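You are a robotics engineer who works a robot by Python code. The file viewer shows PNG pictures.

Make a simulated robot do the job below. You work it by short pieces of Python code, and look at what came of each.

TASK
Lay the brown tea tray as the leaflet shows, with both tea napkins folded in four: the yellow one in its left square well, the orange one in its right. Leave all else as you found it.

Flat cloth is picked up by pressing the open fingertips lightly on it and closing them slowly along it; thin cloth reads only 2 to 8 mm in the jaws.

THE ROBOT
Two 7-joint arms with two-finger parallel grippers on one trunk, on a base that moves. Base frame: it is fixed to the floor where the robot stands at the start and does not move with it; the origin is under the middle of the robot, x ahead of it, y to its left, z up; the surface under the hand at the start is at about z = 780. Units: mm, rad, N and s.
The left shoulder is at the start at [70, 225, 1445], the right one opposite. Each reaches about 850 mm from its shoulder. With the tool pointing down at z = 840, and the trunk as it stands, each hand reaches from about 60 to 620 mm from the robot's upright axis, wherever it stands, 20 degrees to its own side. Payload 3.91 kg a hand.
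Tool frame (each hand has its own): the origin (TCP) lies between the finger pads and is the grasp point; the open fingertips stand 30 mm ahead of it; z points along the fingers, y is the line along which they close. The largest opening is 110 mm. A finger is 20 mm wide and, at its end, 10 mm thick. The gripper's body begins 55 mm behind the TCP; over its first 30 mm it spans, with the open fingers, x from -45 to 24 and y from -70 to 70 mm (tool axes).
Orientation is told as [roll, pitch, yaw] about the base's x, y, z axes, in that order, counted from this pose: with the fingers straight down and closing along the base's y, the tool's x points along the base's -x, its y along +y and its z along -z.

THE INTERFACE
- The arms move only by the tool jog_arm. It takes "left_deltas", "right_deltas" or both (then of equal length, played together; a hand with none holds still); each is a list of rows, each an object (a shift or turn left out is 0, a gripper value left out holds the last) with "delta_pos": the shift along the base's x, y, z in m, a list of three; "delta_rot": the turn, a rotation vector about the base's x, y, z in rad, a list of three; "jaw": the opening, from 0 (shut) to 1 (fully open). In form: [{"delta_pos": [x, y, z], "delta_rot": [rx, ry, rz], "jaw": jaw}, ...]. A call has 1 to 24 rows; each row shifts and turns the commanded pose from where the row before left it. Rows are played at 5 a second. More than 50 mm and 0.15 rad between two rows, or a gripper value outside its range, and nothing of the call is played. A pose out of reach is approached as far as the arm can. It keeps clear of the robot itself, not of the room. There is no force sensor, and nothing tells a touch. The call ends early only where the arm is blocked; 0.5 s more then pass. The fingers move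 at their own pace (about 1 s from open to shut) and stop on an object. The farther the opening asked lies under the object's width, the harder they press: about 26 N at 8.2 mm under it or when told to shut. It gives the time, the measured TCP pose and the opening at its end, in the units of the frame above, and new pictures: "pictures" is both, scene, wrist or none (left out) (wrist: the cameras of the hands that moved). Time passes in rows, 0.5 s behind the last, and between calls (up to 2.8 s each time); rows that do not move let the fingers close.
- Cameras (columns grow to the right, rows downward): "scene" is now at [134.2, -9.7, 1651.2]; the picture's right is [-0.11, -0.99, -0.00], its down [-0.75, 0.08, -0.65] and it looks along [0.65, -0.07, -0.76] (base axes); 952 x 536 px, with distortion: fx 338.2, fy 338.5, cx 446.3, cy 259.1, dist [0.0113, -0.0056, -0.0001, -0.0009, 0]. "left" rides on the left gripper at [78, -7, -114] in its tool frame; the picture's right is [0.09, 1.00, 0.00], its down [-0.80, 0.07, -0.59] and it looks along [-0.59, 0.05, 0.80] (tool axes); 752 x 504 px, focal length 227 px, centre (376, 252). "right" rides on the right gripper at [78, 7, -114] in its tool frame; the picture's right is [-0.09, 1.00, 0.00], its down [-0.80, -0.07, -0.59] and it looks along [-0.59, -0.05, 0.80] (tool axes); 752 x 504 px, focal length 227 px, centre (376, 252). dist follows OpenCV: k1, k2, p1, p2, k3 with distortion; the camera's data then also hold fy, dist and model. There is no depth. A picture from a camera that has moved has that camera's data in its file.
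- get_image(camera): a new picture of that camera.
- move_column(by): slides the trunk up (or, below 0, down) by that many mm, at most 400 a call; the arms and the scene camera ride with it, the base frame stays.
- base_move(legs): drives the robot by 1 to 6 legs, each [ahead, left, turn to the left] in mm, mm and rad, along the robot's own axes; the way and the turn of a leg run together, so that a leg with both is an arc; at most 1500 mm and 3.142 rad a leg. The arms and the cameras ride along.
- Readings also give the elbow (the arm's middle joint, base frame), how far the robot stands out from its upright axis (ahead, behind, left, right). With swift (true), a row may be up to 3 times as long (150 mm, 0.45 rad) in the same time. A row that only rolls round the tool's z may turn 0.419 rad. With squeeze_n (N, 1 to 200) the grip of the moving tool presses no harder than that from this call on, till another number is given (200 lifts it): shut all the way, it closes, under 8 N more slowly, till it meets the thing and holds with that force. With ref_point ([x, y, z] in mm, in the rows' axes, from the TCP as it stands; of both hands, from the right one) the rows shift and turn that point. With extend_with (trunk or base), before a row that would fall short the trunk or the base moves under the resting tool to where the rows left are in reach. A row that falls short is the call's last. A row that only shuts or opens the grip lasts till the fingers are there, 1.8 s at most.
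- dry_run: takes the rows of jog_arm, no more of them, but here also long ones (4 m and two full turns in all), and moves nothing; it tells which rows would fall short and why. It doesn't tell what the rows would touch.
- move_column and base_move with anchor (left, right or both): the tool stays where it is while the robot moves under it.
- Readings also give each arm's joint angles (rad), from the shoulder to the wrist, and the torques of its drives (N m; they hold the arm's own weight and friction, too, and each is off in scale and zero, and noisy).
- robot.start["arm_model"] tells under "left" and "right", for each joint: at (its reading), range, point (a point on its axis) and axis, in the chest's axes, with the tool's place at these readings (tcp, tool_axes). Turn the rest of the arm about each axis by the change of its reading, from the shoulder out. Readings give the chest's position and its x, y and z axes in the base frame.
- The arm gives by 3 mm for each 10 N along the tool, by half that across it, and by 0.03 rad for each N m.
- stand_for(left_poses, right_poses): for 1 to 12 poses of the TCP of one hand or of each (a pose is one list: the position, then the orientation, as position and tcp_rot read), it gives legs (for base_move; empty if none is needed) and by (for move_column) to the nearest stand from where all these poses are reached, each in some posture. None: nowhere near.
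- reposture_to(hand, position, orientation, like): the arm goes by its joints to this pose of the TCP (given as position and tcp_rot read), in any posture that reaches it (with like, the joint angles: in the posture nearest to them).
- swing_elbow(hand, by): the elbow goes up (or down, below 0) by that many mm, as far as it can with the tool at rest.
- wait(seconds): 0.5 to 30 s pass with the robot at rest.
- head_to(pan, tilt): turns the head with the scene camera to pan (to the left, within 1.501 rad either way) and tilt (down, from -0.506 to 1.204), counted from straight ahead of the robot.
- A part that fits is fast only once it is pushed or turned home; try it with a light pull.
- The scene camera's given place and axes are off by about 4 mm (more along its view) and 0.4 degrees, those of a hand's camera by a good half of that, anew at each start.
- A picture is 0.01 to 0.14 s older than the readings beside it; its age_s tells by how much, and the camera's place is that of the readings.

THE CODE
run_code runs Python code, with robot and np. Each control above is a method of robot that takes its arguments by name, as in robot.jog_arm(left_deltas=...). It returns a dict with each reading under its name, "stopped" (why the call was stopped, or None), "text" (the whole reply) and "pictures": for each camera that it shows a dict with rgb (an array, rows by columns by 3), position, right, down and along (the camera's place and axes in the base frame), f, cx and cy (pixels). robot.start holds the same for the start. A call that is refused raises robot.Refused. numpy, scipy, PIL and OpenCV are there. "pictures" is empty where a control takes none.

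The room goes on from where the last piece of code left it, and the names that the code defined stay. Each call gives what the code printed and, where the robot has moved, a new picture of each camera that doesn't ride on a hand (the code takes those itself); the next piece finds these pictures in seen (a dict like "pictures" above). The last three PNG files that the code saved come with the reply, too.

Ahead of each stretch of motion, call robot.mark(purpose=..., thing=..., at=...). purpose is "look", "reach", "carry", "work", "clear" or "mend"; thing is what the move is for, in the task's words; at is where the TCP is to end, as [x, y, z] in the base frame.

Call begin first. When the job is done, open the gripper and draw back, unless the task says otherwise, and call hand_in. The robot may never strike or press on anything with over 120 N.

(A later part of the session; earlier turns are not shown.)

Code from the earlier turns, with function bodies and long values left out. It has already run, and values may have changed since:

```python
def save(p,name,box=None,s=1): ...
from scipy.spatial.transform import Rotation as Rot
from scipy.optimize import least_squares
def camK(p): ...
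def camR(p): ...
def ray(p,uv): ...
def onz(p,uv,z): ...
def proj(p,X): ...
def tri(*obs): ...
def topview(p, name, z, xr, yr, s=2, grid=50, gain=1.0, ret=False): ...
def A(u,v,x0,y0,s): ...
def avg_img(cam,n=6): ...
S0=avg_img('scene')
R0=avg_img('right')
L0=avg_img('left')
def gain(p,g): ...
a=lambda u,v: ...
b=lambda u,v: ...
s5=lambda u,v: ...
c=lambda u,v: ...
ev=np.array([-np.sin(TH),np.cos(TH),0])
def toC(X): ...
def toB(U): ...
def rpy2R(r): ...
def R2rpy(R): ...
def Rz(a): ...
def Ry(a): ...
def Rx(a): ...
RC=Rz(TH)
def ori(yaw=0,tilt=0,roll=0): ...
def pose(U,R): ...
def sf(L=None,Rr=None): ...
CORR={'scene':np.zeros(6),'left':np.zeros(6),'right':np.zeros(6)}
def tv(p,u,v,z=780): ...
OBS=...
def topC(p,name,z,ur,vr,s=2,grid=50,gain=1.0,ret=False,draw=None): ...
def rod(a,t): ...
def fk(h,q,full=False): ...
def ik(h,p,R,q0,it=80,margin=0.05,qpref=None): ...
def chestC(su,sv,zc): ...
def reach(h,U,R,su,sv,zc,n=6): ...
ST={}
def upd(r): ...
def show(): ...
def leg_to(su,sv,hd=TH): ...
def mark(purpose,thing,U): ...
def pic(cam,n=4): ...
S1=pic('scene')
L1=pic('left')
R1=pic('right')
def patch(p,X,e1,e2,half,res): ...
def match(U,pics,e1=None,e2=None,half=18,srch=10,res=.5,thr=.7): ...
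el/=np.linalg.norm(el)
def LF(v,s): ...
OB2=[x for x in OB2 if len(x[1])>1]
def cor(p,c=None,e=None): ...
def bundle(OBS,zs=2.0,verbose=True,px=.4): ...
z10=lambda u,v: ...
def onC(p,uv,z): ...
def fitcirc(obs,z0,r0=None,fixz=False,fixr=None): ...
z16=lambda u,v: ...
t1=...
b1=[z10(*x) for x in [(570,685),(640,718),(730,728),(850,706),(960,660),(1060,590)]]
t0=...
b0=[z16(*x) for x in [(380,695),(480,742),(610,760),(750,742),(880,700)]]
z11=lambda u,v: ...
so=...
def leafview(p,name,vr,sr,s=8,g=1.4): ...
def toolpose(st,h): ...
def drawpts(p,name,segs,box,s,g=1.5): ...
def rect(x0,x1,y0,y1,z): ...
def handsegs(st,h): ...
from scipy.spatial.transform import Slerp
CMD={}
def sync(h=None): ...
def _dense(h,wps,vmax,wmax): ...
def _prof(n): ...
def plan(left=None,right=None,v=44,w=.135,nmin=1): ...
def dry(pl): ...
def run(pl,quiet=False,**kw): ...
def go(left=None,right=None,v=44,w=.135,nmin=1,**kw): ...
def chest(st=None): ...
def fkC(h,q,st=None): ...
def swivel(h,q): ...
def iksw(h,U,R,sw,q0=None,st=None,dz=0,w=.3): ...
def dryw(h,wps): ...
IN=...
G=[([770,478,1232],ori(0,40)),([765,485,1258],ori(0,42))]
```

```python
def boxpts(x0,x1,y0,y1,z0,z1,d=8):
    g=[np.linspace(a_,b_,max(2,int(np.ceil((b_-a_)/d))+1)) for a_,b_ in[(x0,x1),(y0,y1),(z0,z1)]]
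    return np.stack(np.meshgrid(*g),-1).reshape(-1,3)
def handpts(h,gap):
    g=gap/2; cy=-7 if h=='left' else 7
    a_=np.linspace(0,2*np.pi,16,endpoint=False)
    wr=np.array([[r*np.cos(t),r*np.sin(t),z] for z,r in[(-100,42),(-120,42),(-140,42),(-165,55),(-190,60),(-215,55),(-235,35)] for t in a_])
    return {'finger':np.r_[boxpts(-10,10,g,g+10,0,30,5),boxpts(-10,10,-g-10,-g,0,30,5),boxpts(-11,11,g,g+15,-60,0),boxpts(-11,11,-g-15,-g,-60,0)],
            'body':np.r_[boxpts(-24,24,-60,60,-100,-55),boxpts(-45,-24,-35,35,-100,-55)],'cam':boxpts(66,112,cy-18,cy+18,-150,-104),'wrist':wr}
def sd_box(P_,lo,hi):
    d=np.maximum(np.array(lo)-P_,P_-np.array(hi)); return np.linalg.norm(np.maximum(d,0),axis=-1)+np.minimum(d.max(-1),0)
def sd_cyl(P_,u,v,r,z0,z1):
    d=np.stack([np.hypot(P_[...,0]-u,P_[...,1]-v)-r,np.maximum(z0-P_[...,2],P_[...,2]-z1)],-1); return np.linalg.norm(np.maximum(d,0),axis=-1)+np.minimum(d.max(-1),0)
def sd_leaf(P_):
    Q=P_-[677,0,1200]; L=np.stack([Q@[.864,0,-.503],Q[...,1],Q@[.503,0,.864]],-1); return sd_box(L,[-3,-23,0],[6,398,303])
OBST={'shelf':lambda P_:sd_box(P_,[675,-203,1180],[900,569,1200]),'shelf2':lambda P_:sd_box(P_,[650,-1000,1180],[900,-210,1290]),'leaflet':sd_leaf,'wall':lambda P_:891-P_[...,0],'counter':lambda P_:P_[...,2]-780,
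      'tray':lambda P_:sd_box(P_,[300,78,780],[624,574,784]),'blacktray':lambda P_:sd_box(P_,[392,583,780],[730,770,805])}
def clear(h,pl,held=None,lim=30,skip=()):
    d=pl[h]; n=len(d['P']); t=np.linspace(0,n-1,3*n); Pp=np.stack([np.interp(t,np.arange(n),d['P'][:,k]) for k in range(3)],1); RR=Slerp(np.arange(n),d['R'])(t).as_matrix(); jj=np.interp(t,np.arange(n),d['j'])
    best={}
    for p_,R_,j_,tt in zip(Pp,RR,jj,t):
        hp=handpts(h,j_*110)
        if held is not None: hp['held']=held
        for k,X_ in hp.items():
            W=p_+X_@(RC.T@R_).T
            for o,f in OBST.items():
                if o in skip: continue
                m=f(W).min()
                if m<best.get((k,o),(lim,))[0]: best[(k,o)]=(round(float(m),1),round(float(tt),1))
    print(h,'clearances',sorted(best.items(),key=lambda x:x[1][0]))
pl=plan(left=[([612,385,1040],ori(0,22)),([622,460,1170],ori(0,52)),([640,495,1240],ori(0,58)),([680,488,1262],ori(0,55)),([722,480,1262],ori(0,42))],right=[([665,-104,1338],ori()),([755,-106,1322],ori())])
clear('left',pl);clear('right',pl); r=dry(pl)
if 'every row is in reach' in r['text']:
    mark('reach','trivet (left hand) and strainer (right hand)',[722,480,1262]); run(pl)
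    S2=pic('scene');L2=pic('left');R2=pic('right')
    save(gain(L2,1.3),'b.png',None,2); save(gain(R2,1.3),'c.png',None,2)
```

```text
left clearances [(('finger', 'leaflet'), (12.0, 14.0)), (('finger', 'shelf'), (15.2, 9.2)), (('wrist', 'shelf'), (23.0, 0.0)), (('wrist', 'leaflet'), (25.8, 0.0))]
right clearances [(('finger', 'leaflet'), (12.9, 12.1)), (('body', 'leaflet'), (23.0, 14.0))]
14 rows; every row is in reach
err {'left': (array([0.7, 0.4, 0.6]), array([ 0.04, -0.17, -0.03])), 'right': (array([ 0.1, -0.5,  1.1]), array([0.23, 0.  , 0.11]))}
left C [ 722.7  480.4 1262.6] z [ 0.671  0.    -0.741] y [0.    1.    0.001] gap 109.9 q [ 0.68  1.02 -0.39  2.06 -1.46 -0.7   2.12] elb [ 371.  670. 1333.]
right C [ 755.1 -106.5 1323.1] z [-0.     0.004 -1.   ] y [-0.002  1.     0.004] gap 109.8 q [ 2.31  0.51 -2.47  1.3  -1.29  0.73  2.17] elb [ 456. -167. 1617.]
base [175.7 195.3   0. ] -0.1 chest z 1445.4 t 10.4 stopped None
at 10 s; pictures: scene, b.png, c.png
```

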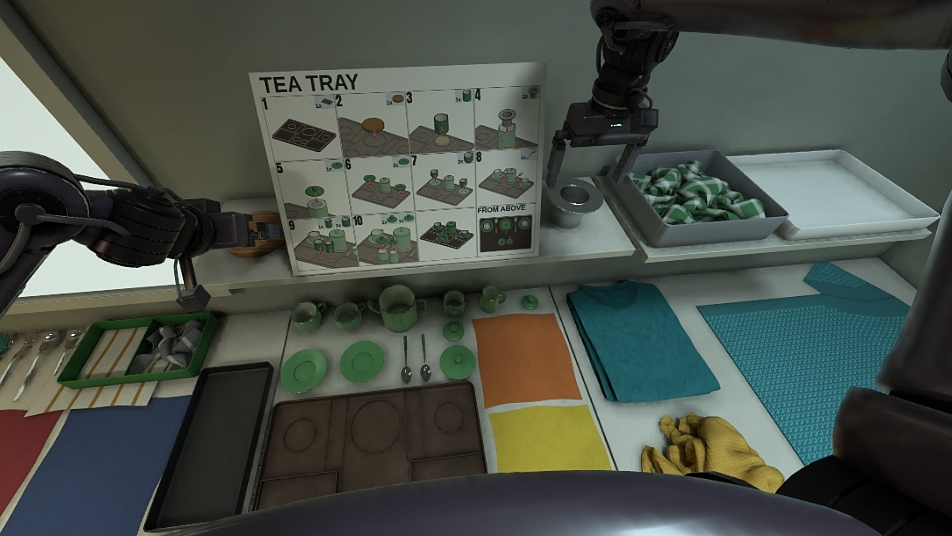

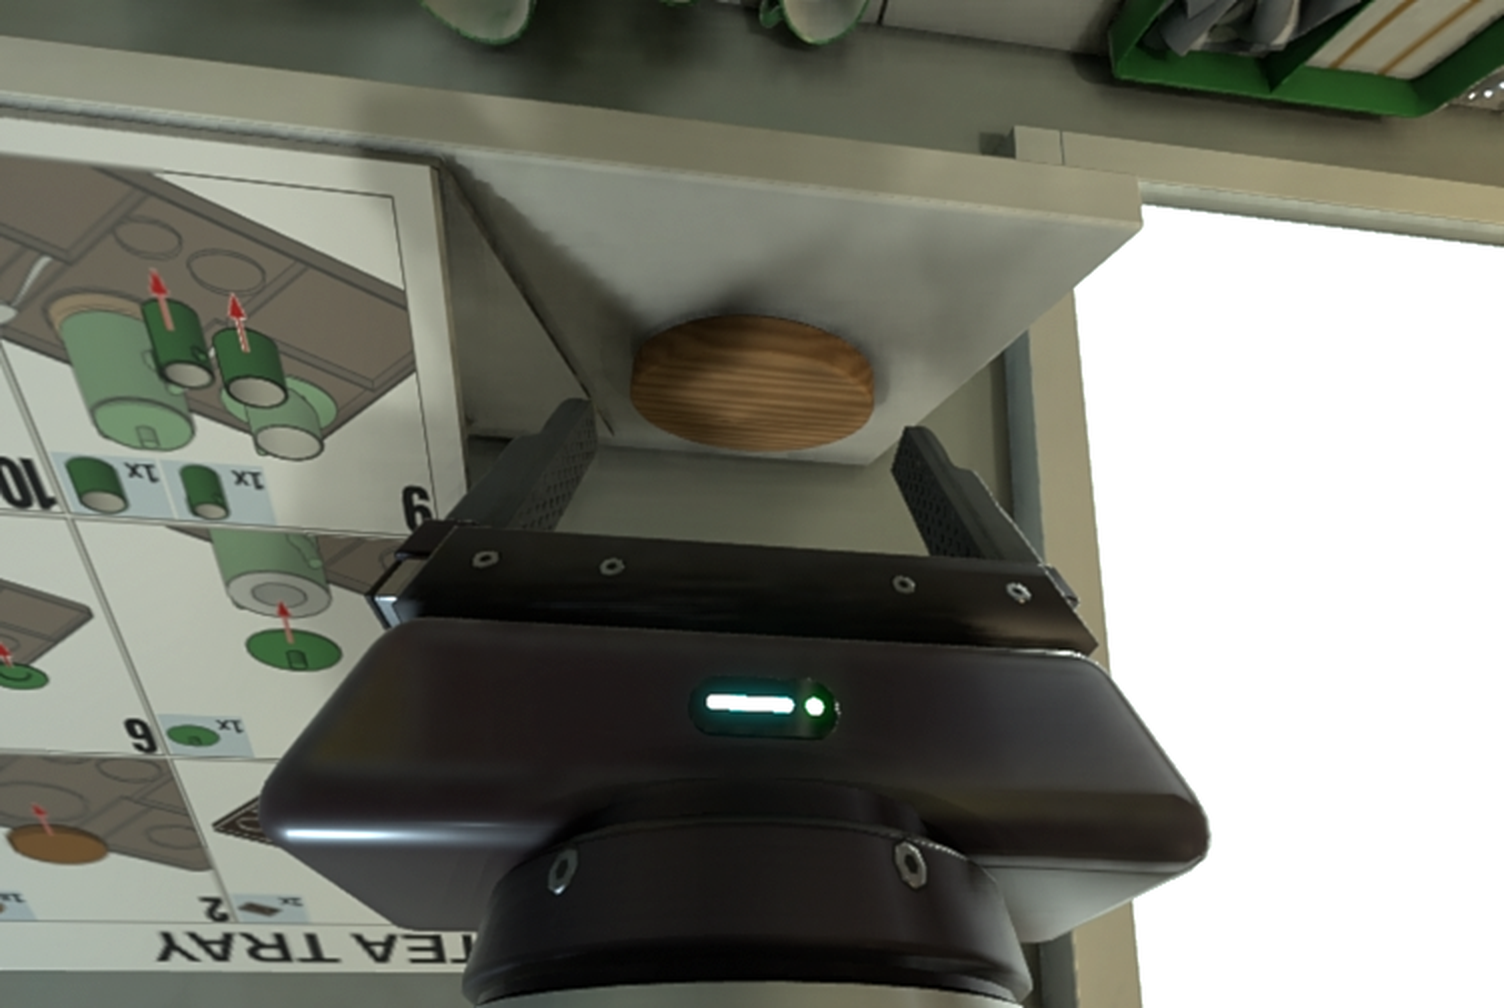

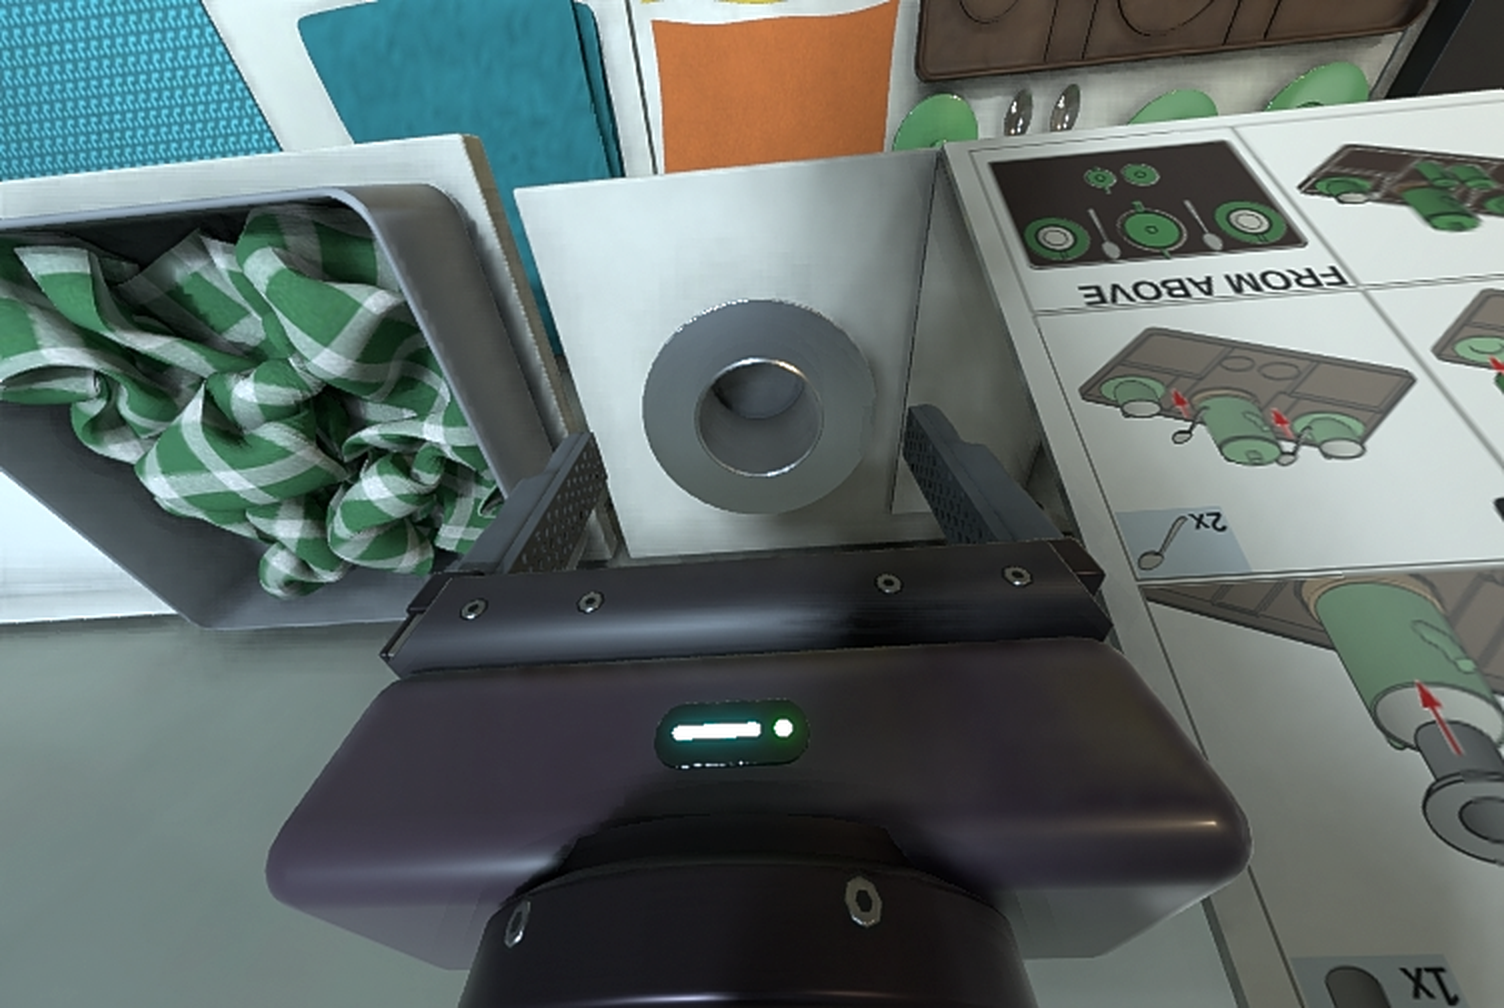

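```python
leafview(R2,'a.png',(-25,110),(0,175),8,1.5)
leafview(L2,'b.png',(200,400),(0,175),7,1.5)
save(gain(S2,1.5),'c.png',(265,275,555,400),5)
```

```text
at 10 s; pictures: a.png, b.png, c.png
```

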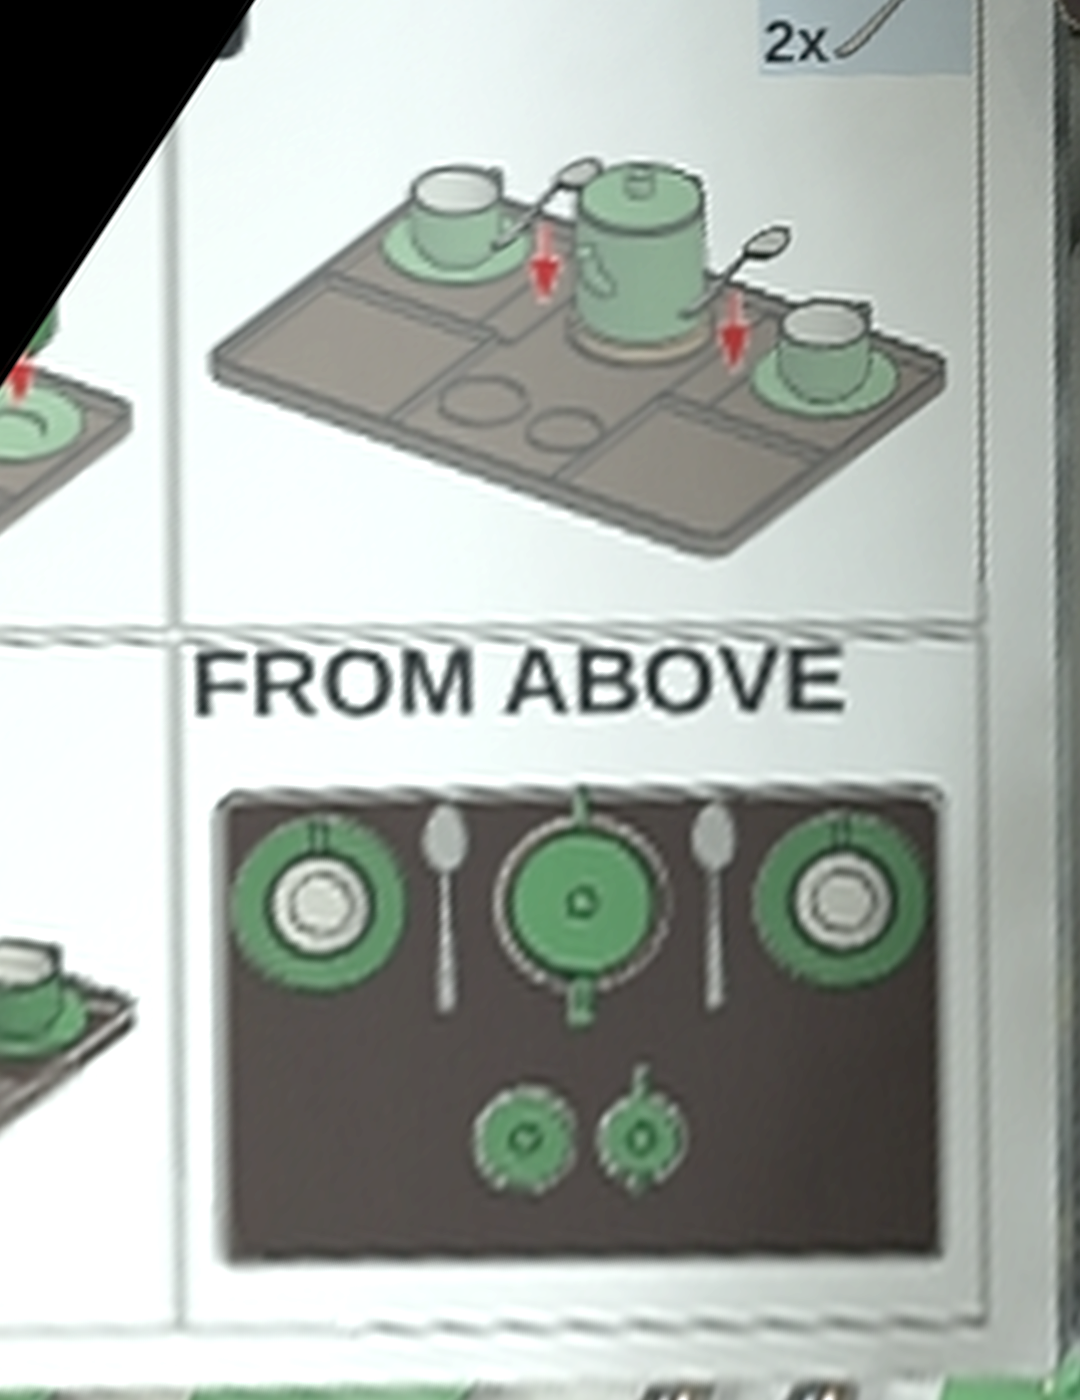

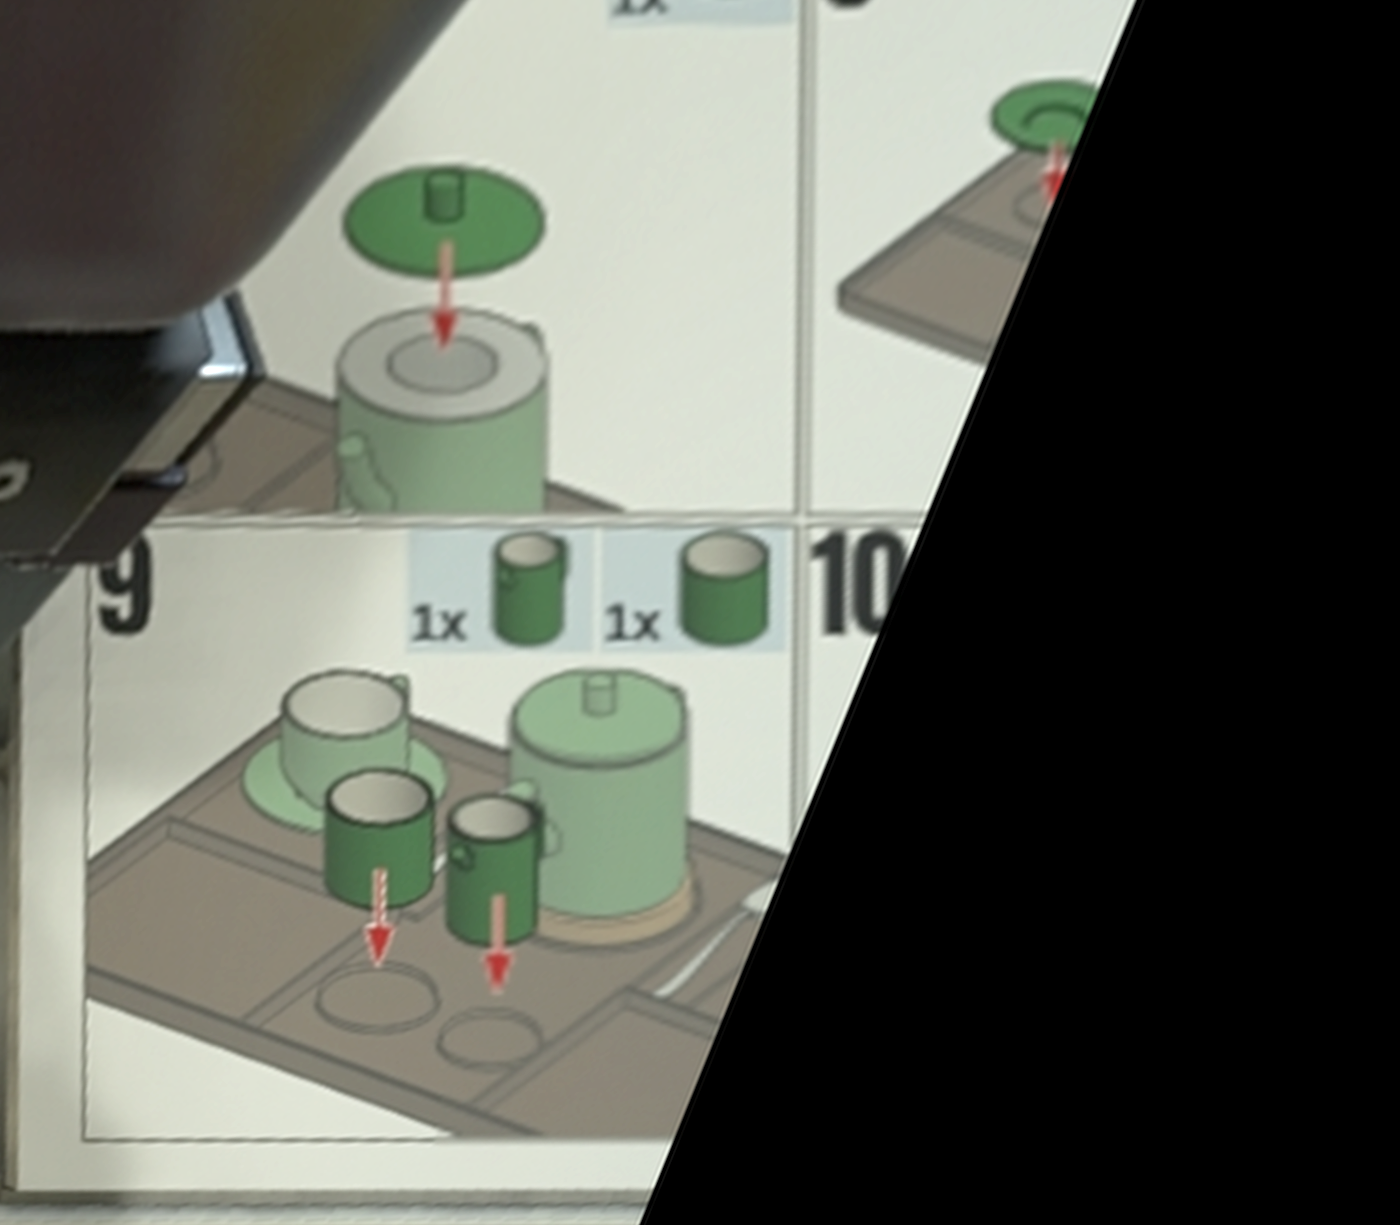

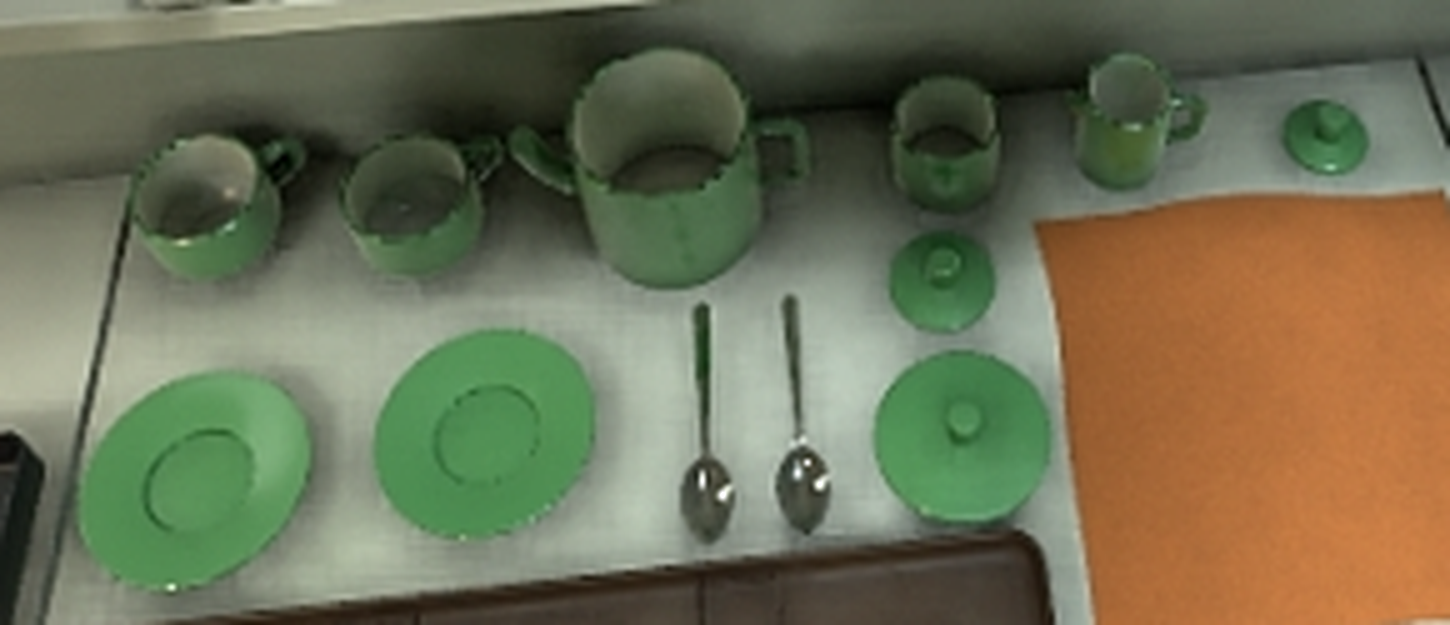

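```python
def rawp(p):
    q=dict(p); q['cam']='none'; q['own']=np.zeros(6); return q
CORR['none']=np.zeros(6)
def fingersegs(st,h):
    t,R=toolpose(st,h); g=st[h+'_finger_gap']/2; L=[]
    for s_ in (1,-1):
        L.append(np.array([[10,s_*g,-20],[10,s_*g,30],[-10,s_*g,30],[-10,s_*g,-20]])); L.append(np.array([[10,s_*g,30],[10,s_*(g+10),30]]))
    return [t+x@R.T for x in L]
def circ(u,v,z,r,n=60):
    t=np.linspace(0,2*np.pi,n+1); return toB(np.c_[u+r*np.cos(t),v+r*np.sin(t),np.full(n+1,z)])
drawpts(L2,'a.png',fingersegs(L2['st'],'left')+[circ(784,478,1212,53.5),circ(784,478,1200,53.5)],(260,140,500,280),6,1.8)
drawpts(R2,'b.png',fingersegs(R2['st'],'right')+[circ(767,-104,1258,50),circ(767,-104,1258,27),circ(767,-104,1203,26)],(260,130,500,290),6,1.5)
ob=[]
for v,s in [(340,60),(340,130),(365,215)]:
    o,sc=match(LF(v,s),[S1,S0,R0,R1,L2],ev,el,half=22,srch=14); print(v,s,sc); ob.append((None,o))
for v,s in [(30,50),(30,130),(100,45)]:
    o,sc=match(LF(v,s),[S1,S0,R2],ev,el,half=25,srch=14); print(v,s,sc); ob.append((None,o))
```

```text
340 60 [(0.96, (np.float64(-0.5), np.float64(-0.5))), (0.97, (np.float64(-2.5), np.float64(0.0))), (0.97, (np.float64(-3.0), np.float64(-0.5))), (0.96, (np.float64(4.0), np.float64(2.0)))]
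340 130 [(0.98, (np.float64(-0.5), np.float64(-0.5))), (0.98, (np.float64(-3.0), np.float64(0.0))), (0.98, (np.float64(-3.0), np.float64(-0.5))), (0.85, (np.float64(4.0), np.float64(1.0)))]
365 215 [(0.94, (np.float64(-0.5), np.float64(-0.5))), (0.94, (np.float64(-3.5), np.float64(0.0))), (0.94, (np.float64(-4.0), np.float64(-0.5))), (0.26, (np.float64(-14.0), np.float64(-14.0)))]
30 50 [(0.81, (np.float64(0.0), np.float64(0.0))), (0.84, (np.float64(-1.5), np.float64(-0.5)))]
30 130 [(0.94, (np.float64(0.0), np.float64(0.0))), (0.94, (np.float64(-1.5), np.float64(-0.5)))]
100 45 [(0.98, (np.float64(0.0), np.float64(0.0))), None]
at 10 s; pictures: a.png, b.png
```

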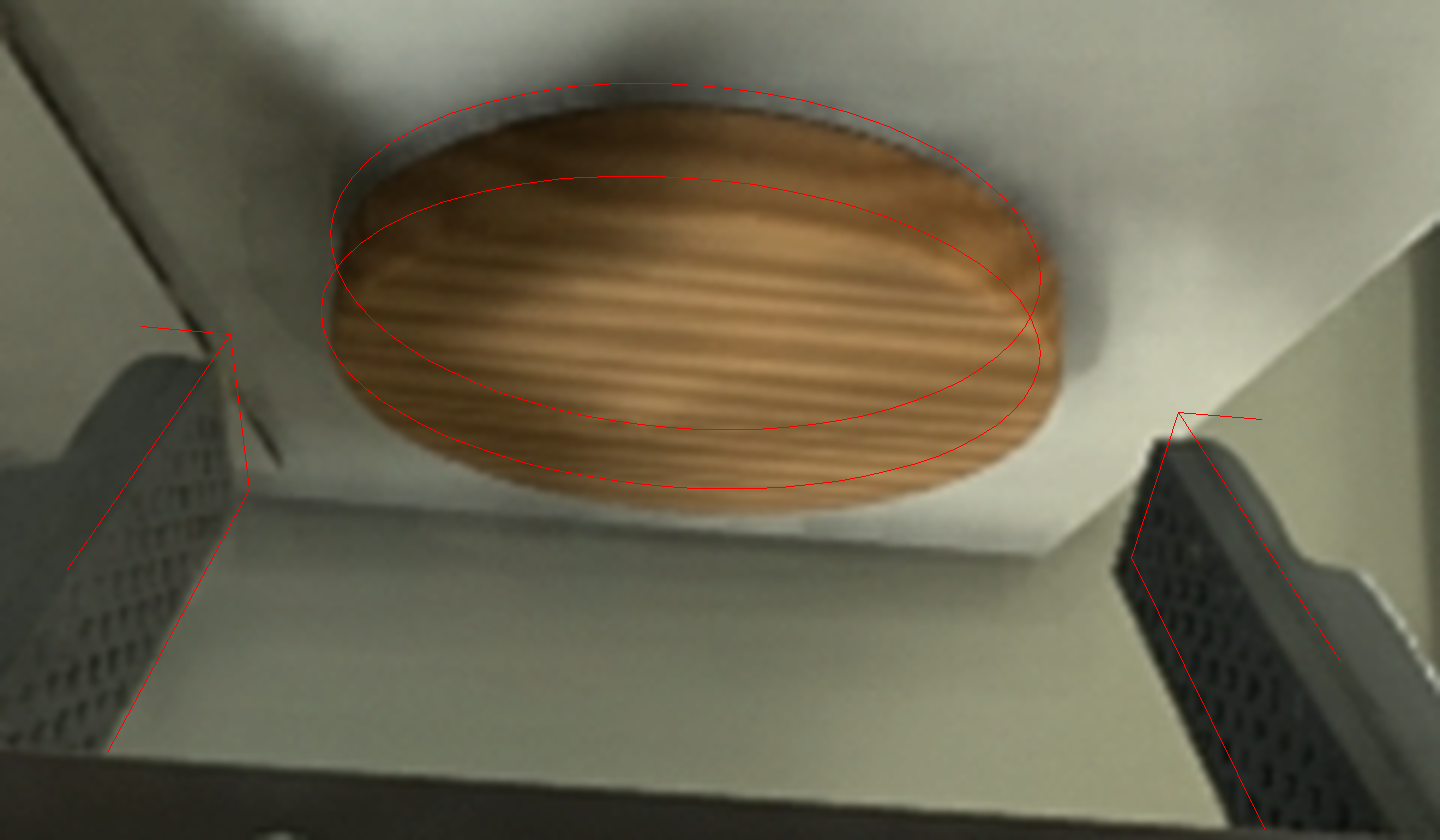

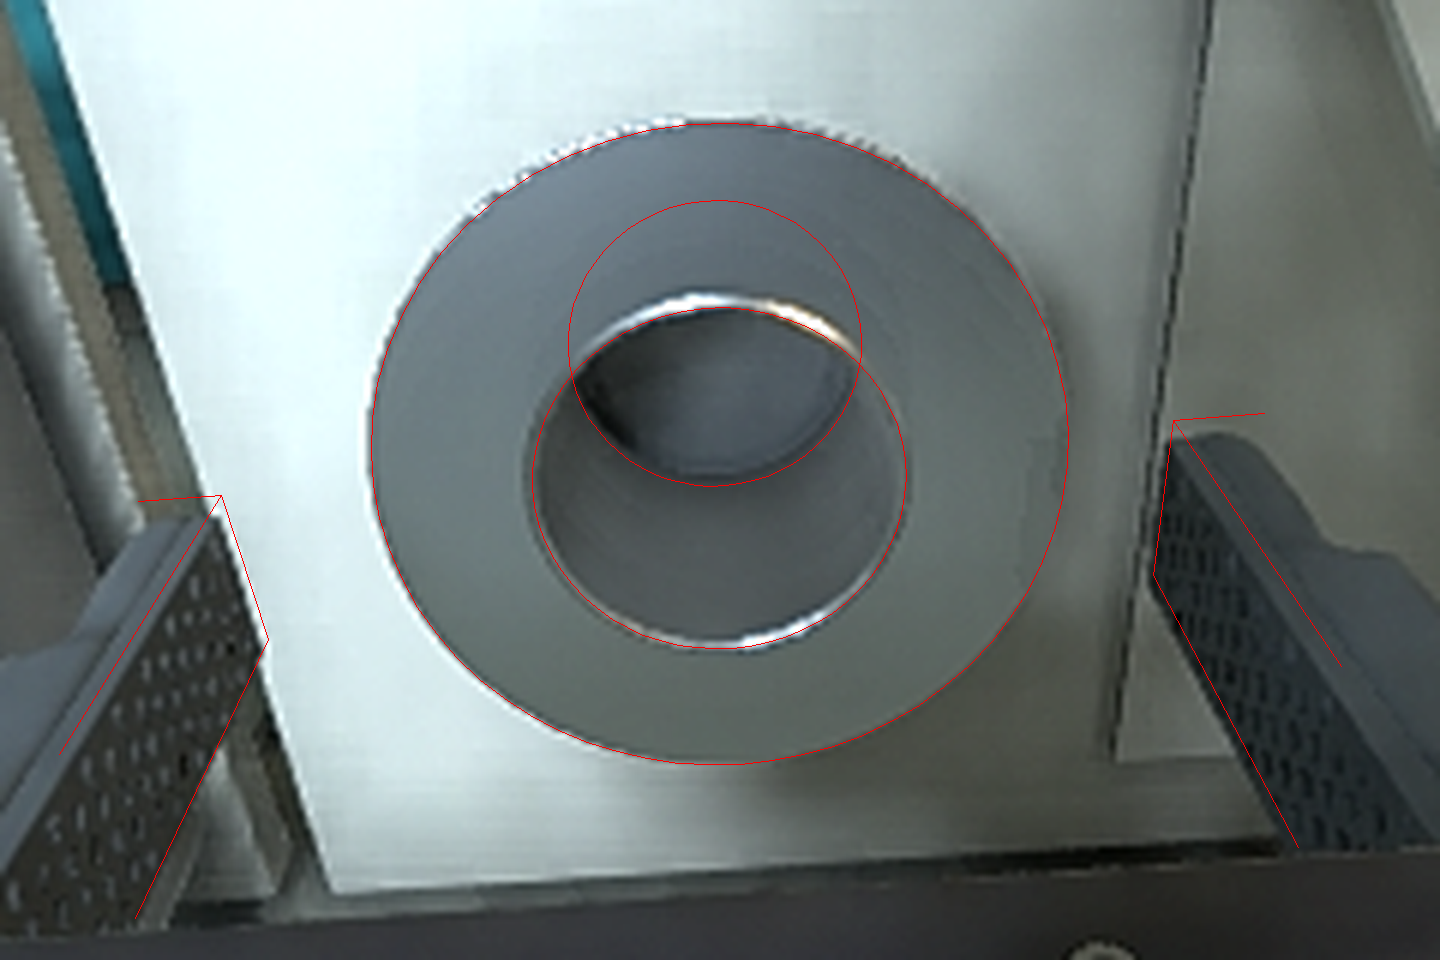

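```python
KNOWN=[]
for p,h,y0,pts in [(L2,'left',140,[(214,357),(234,497),(1157,440),(1114,570)]),(R2,'right',130,[(216,517),(262,650),(1167,440),(1153,590)])]:
    t,R=toolpose(p['st'],h)
    KNOWN.append((p,t+np.array([[9.4,-55,30],[-9.4,-55,30],[9.4,55,30],[-9.4,55,30]])@R.T,np.array([A(u,v,260,y0,6) for u,v in pts])))
def bundle(OBS,zs=1.5,verbose=True,px=.4):
    pics=list({id(p):p for z,o in OBS for p,uv in o}.values())
    X0=np.array([tri(*[(cor(p),uv) for p,uv in o])[0] for z,o in OBS])
    sig={'scene':[3,3,5,5,5,5],'left':[1.6,1.6,2.5,3,3,3],'right':[1.6,1.6,2.5,3,3,3]}
    names=['scene','left','right']; n=len(pics)
    by=[[(j,uv) for j,(z,o) in enumerate(OBS) for p2,uv in o if p2 is p] for p in pics]
    J=[np.array([j for j,uv in b_]) for b_ in by]; UV=[np.array([uv for j,uv in b_]) for b_ in by]
    zi=[j for j,(z,o) in enumerate(OBS) if z is not None]; zv=np.array([OBS[j][0] for j in zi])
    def f(x):
        C={nm:x[6*i:6*i+6] for i,nm in enumerate(names)}; E=x[18:18+6*n].reshape(n,6); X=x[18+6*n:].reshape(-1,3)
        r=[C[nm]/sig[nm] for nm in names]+[(E/[.8,.8,.8,2,2,2]).ravel()]
        dz=X[zi,2]-zv; r+=[[dz.mean()/zs],(dz-dz.mean())/1.0]
        for i,p in enumerate(pics): r.append(((proj(cor(p,C[p['cam']],E[i]),X[J[i]])-UV[i])/px).ravel())
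        for p,W,uv in KNOWN: r.append(((proj(cor(p,C[p['cam']],np.zeros(6)),W)-uv)/.5).ravel())
        return np.concatenate(r)
    s=least_squares(f,np.r_[np.concatenate([CORR[nm] for nm in names]),np.zeros(6*n),X0.ravel()],loss='soft_l1',max_nfev=40)
    for i,nm in enumerate(names): CORR[nm]=s.x[6*i:6*i+6]
    for i,p in enumerate(pics): p['own']=s.x[18+6*i:24+6*i]
    if verbose: print({nm:CORR[nm].round(1) for nm in names},'rms',np.sqrt(np.mean(s.fun**2)),[p['own'].round(1).tolist() for p in pics],'known',s.fun[-16:].round(1))
    return s.x[18+6*n:].reshape(-1,3)
z2=lambda u,v:A(u,v,0,0,2)
ob2=[(None,[(S1,z10(92,1018)),(L2,z2(1142,224))]),(None,[(S1,z10(505,153)),(L2,A(1043,554,260,140,6))]),(None,[(S1,z11(1252,972)),(R2,z2(514,187))]),(None,[(S1,z11(760,182)),(R2,A(331,893,260,130,6))])]
ALL=OB2+[OBS[3]]+ob+ob2
X=bundle(ALL); print(toC(X[[0,1,2,3,4,5,6,7,8]]).round(1),toC(X[-4:]).round(1))
l6=lambda u,v:A(u,v,260,140,6); r6=lambda u,v:A(u,v,260,130,6)
tl=[l6(*x) for x in [(331,335),(360,405),(430,452),(540,492),(680,513),(800,513),(920,492),(1010,455),(1055,405),(1062,365)]]
bl=[l6(*x) for x in [(365,195),(440,148),(550,113),(670,102),(790,113),(900,145),(990,193),(1045,245)]]
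print('top',fitcirc([(S1,t1),(S0,t0),(L2,tl)],1212)); print('bot',fitcirc([(S1,b1),(S0,b0),(L2,bl)],1200))
for z in [1212,1214,1216]: print(z,fitcirc([(L2,tl)],z,fixz=True),fitcirc([(S1,t1)],z,fixz=True))
for z in [1199,1201,1203]: print(z,fitcirc([(L2,bl)],z,fixz=True),fitcirc([(S1,b1)],z,fixz=True))
sr=[r6(*x) for x in [(368,440),(395,315),(480,205),(600,137),(720,121),(850,142),(970,215),(1045,320),(1070,440),(1045,570),(960,690),(840,752),(720,766),(590,745),(470,675),(392,560)]]
print('strainer',fitcirc([(R2,sr),(S1,so)],1258))
```

```text
{'scene': array([ 1.5,  5.9, -5.4, -4.5,  3.1, -0.4]), 'left': array([ 1.3,  1.7, -2.4, -0.4,  1.9, -0.5]), 'right': array([ 1.7, -1.7,  0.3,  1.9,  2.3,  1.5])} rms 0.4250254803710678 [[0.0, 0.2, -0.2, -0.3, 0.2, 0.0], [0.5, 0.2, 0.7, 0.1, 1.5, -0.3], [-0.1, 0.1, -0.6, -0.5, -0.0, 0.0], [0.2, 0.2, -0.0, 0.4, 1.2, 1.0], [0.1, 0.0, 0.1, -0.3, 0.3, -0.1], [-0.2, 0.3, -0.0, -0.6, -0.4, -0.4], [-0.4, -1.7, -0.5, 0.7, -0.8, 0.5], [0.2, 0.5, -0.4, 0.0, -0.0, 1.0]] known [ 0.4  0.4 -0.1  1.8 -0.  -1.5  0.  -0.1  0.5 -0.3 -0.2  0.1  0.3  0.4
 -1.1 -1.6]
[[ 552.6   58.5  778. ]
 [ 538.8 -190.1  778.1]
 [ 802.9   50.2  778.3]
 [ 796.3 -195.6  778.3]
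 [ 542.1  150.3  781.6]
 [ 542.9  498.8  783.7]
 [ 543.1  324.4  781.9]
 [ 383.   288.1  783.2]
 [ 383.6  362.7  784.3]] [[ 674.5  569.4 1201.4]
 [ 899.6  573.3 1195.8]
 [ 674.1 -201.4 1197.9]
 [ 892.4 -204.9 1197.2]]
top (array([ 783.2,  480.4, 1212.7,   54. ]), 1.32)
bot (array([ 786.4,  482.1, 1195.9,   53.9]), 0.6)
1212 (array([ 784.9,  481.6, 1212. ,   54.9]), 0.38) (array([ 783.3,  480.2, 1212. ,   54. ]), 0.94)
1214 (array([ 780.1,  481.4, 1214. ,   53.6]), 0.37) (array([ 781.1,  478.9, 1214. ,   53.8]), 0.94)
1216 (array([ 775.4,  481.2, 1216. ,   52.3]), 0.36) (array([ 778.9,  477.5, 1216. ,   53.5]), 0.93)
1199 (array([ 781.9,  481.5, 1199. ,   53.7]), 0.28) (array([ 782.6,  481. , 1199. ,   52.9]), 0.3)
1201 (array([ 777.8,  481.4, 1201. ,   52.6]), 0.28) (array([ 780.5,  479.7, 1201. ,   52.6]), 0.3)
1203 (array([ 773.8,  481.2, 1203. ,   51.4]), 0.27) (array([ 778.4,  478.3, 1203. ,   52.4]), 0.3)
strainer (array([ 765.7, -103.1, 1257.4,   50.5]), 0.63)
at 10 s; pictures: none, as the robot has not moved
```

```python
def noown(p):
    q=dict(p); q['own']=np.zeros(6); return q
ct=fitcirc([(noown(L2),tl)],1213.5,fixz=True)[0]; cs=fitcirc([(noown(R2),sr)],1257.5,fixz=True)[0]; print(ct,cs)
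eL=toC(ST['left_position'])-CMD['left'][0]; eR=toC(ST['right_position'])-CMD['right'][0]; print(eL,eR)
pl=plan(left=[([738,ct[1]-eL[1],1237],ori(0,40))],right=[([cs[0]-1,cs[1]-eR[1],1305],ori()),([cs[0],cs[1]-eR[1],1282.5],ori())],v=14,nmin=4)
clear('left',pl);clear('right',pl); r=dry(pl)
if 'every row is in reach' in r['text']:
    mark('reach','trivet (left hand) and strainer (right hand)',[769,481,1232]); run(pl)
    L3=pic('left');R3=pic('right')
    drawpts(L3,'a.png',fingersegs(L3['st'],'left')+[circ(ct[0],ct[1],1213.5,53.5),circ(ct[0],ct[1],1199.5,53.5)],(260,140,500,280),6,1.8)
    drawpts(R3,'b.png',fingersegs(R3['st'],'right')+[circ(cs[0],cs[1],1257.5,50.5)],(260,130,500,290),6,1.5)
```

```text
[ 786.3  482.3 1213.5   55. ] [ 765.5 -103.1 1257.5   50.5]
[0.6574829  0.44641992 0.6       ] [ 0.09019197 -0.45873373  1.1       ]
left clearances [(('finger', 'shelf'), (7.6, 5.0)), (('finger', 'leaflet'), (12.0, 0.0)), (('body', 'leaflet'), (24.7, 5.0))]
right clearances [(('finger', 'leaflet'), (9.6, 3.2)), (('body', 'leaflet'), (19.6, 3.2))]
5 rows; every row is in reach
err {'left': (array([-0.8, -0.1,  0.4]), array([ 0.13, -0.28,  0.05])), 'right': (array([-1.6, -1.5,  0.8]), array([0.23, 0.  , 0.11]))}
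left C [ 737.2  481.7 1237.4] z [ 0.647  0.002 -0.763] y [-0.001  1.     0.002] gap 109.9 q [ 0.78  1.08 -0.6   1.99 -1.32 -0.66  2.08] elb [ 370.  680. 1346.]
right C [ 763.9 -104.2 1283.3] z [-0.     0.004 -1.   ] y [-0.002  1.     0.004] gap 109.8 q [ 2.21  0.53 -2.42  1.28 -1.25  0.66  2.19] elb [ 469. -167. 1591.]
base [175.7 195.3   0. ] -0.1 chest z 1445.6 t 12.6 stopped None
at 13 s; pictures: scene, a.png, b.png
```

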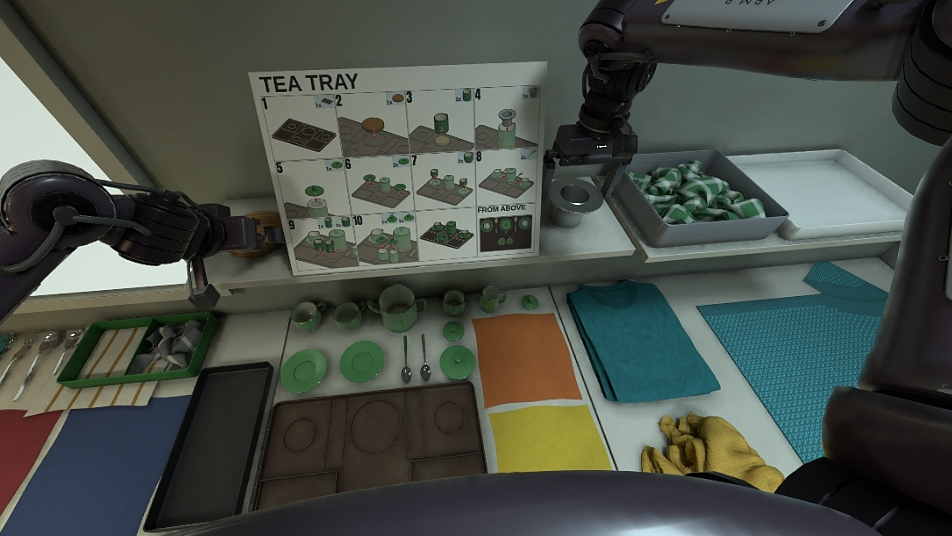

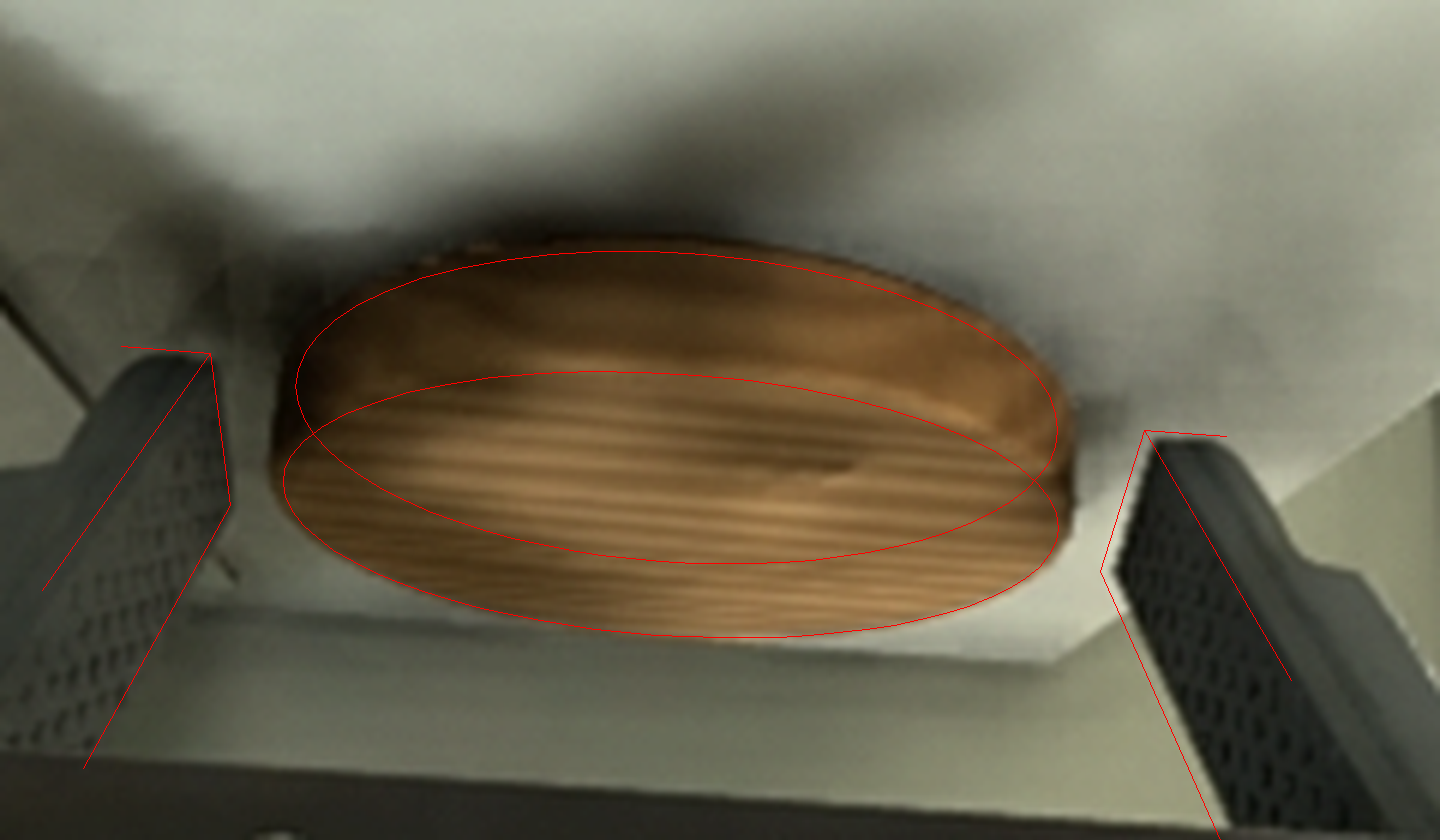

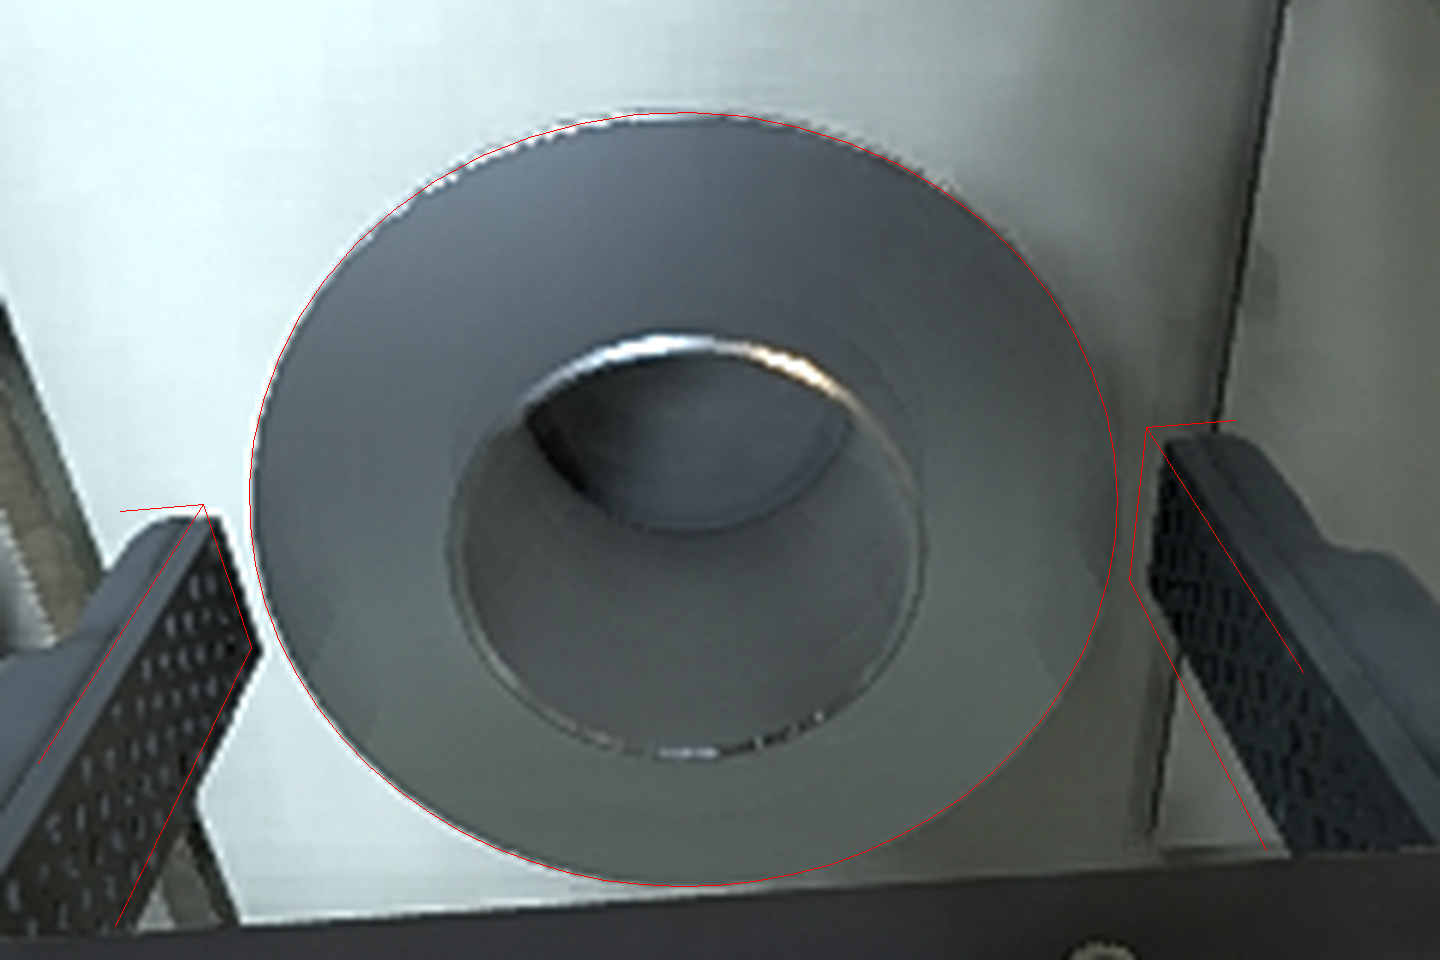

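```python
for nm,p in [('L0',L0),('L1',L1),('L2',L2),('L3',L3),('R0',R0),('R1',R1),('R2',R2),('R3',R3)]:
    h=p['cam']; t,R=toolpose(p['st'],h)
    print(nm,(R.T@(p['position']-t)).round(2),(R.T@np.array(p['right'])).round(4),(R.T@np.array(p['along'])).round(4))
r=robot.get_image(camera='left'); print(r['text'],r['taken'],r['pictures']['left']['position'],L3['position'])
```

```text
L0 [  77.82   -7.54 -115.11] [ 0.0872  0.9962 -0.0011] [-0.5922  0.0528  0.8041]
L1 [  77.62   -5.61 -114.78] [0.0867 0.9963 0.001 ] [-0.5936  0.0509  0.8031]
L2 [  77.35   -7.35 -113.78] [ 0.0879  0.9962 -0.0013] [-0.5917  0.0533  0.8043]
L3 [  78.11   -5.95 -115.1 ] [8.690e-02 9.963e-01 6.000e-04] [-0.5922  0.0512  0.8041]
R0 [  77.78    5.3  -115.18] [-0.0893  0.996   0.0015] [-0.5914 -0.0542  0.8046]
R1 [  76.44    5.09 -115.1 ] [-8.650e-02  9.962e-01  3.000e-04] [-0.5933 -0.0519  0.8033]
R2 [  77.48    5.87 -115.18] [-0.0857  0.9963  0.0031] [-0.5922 -0.0534  0.804 ]
R3 [  77.16    7.91 -116.77] [-0.0883  0.9961  0.0023] [-0.5923 -0.0543  0.8038]
taken  [ 699.2  318.  1274.7] [ 699.2  318.  1274.7]
at 13 s; pictures: none, as the robot has not moved
```

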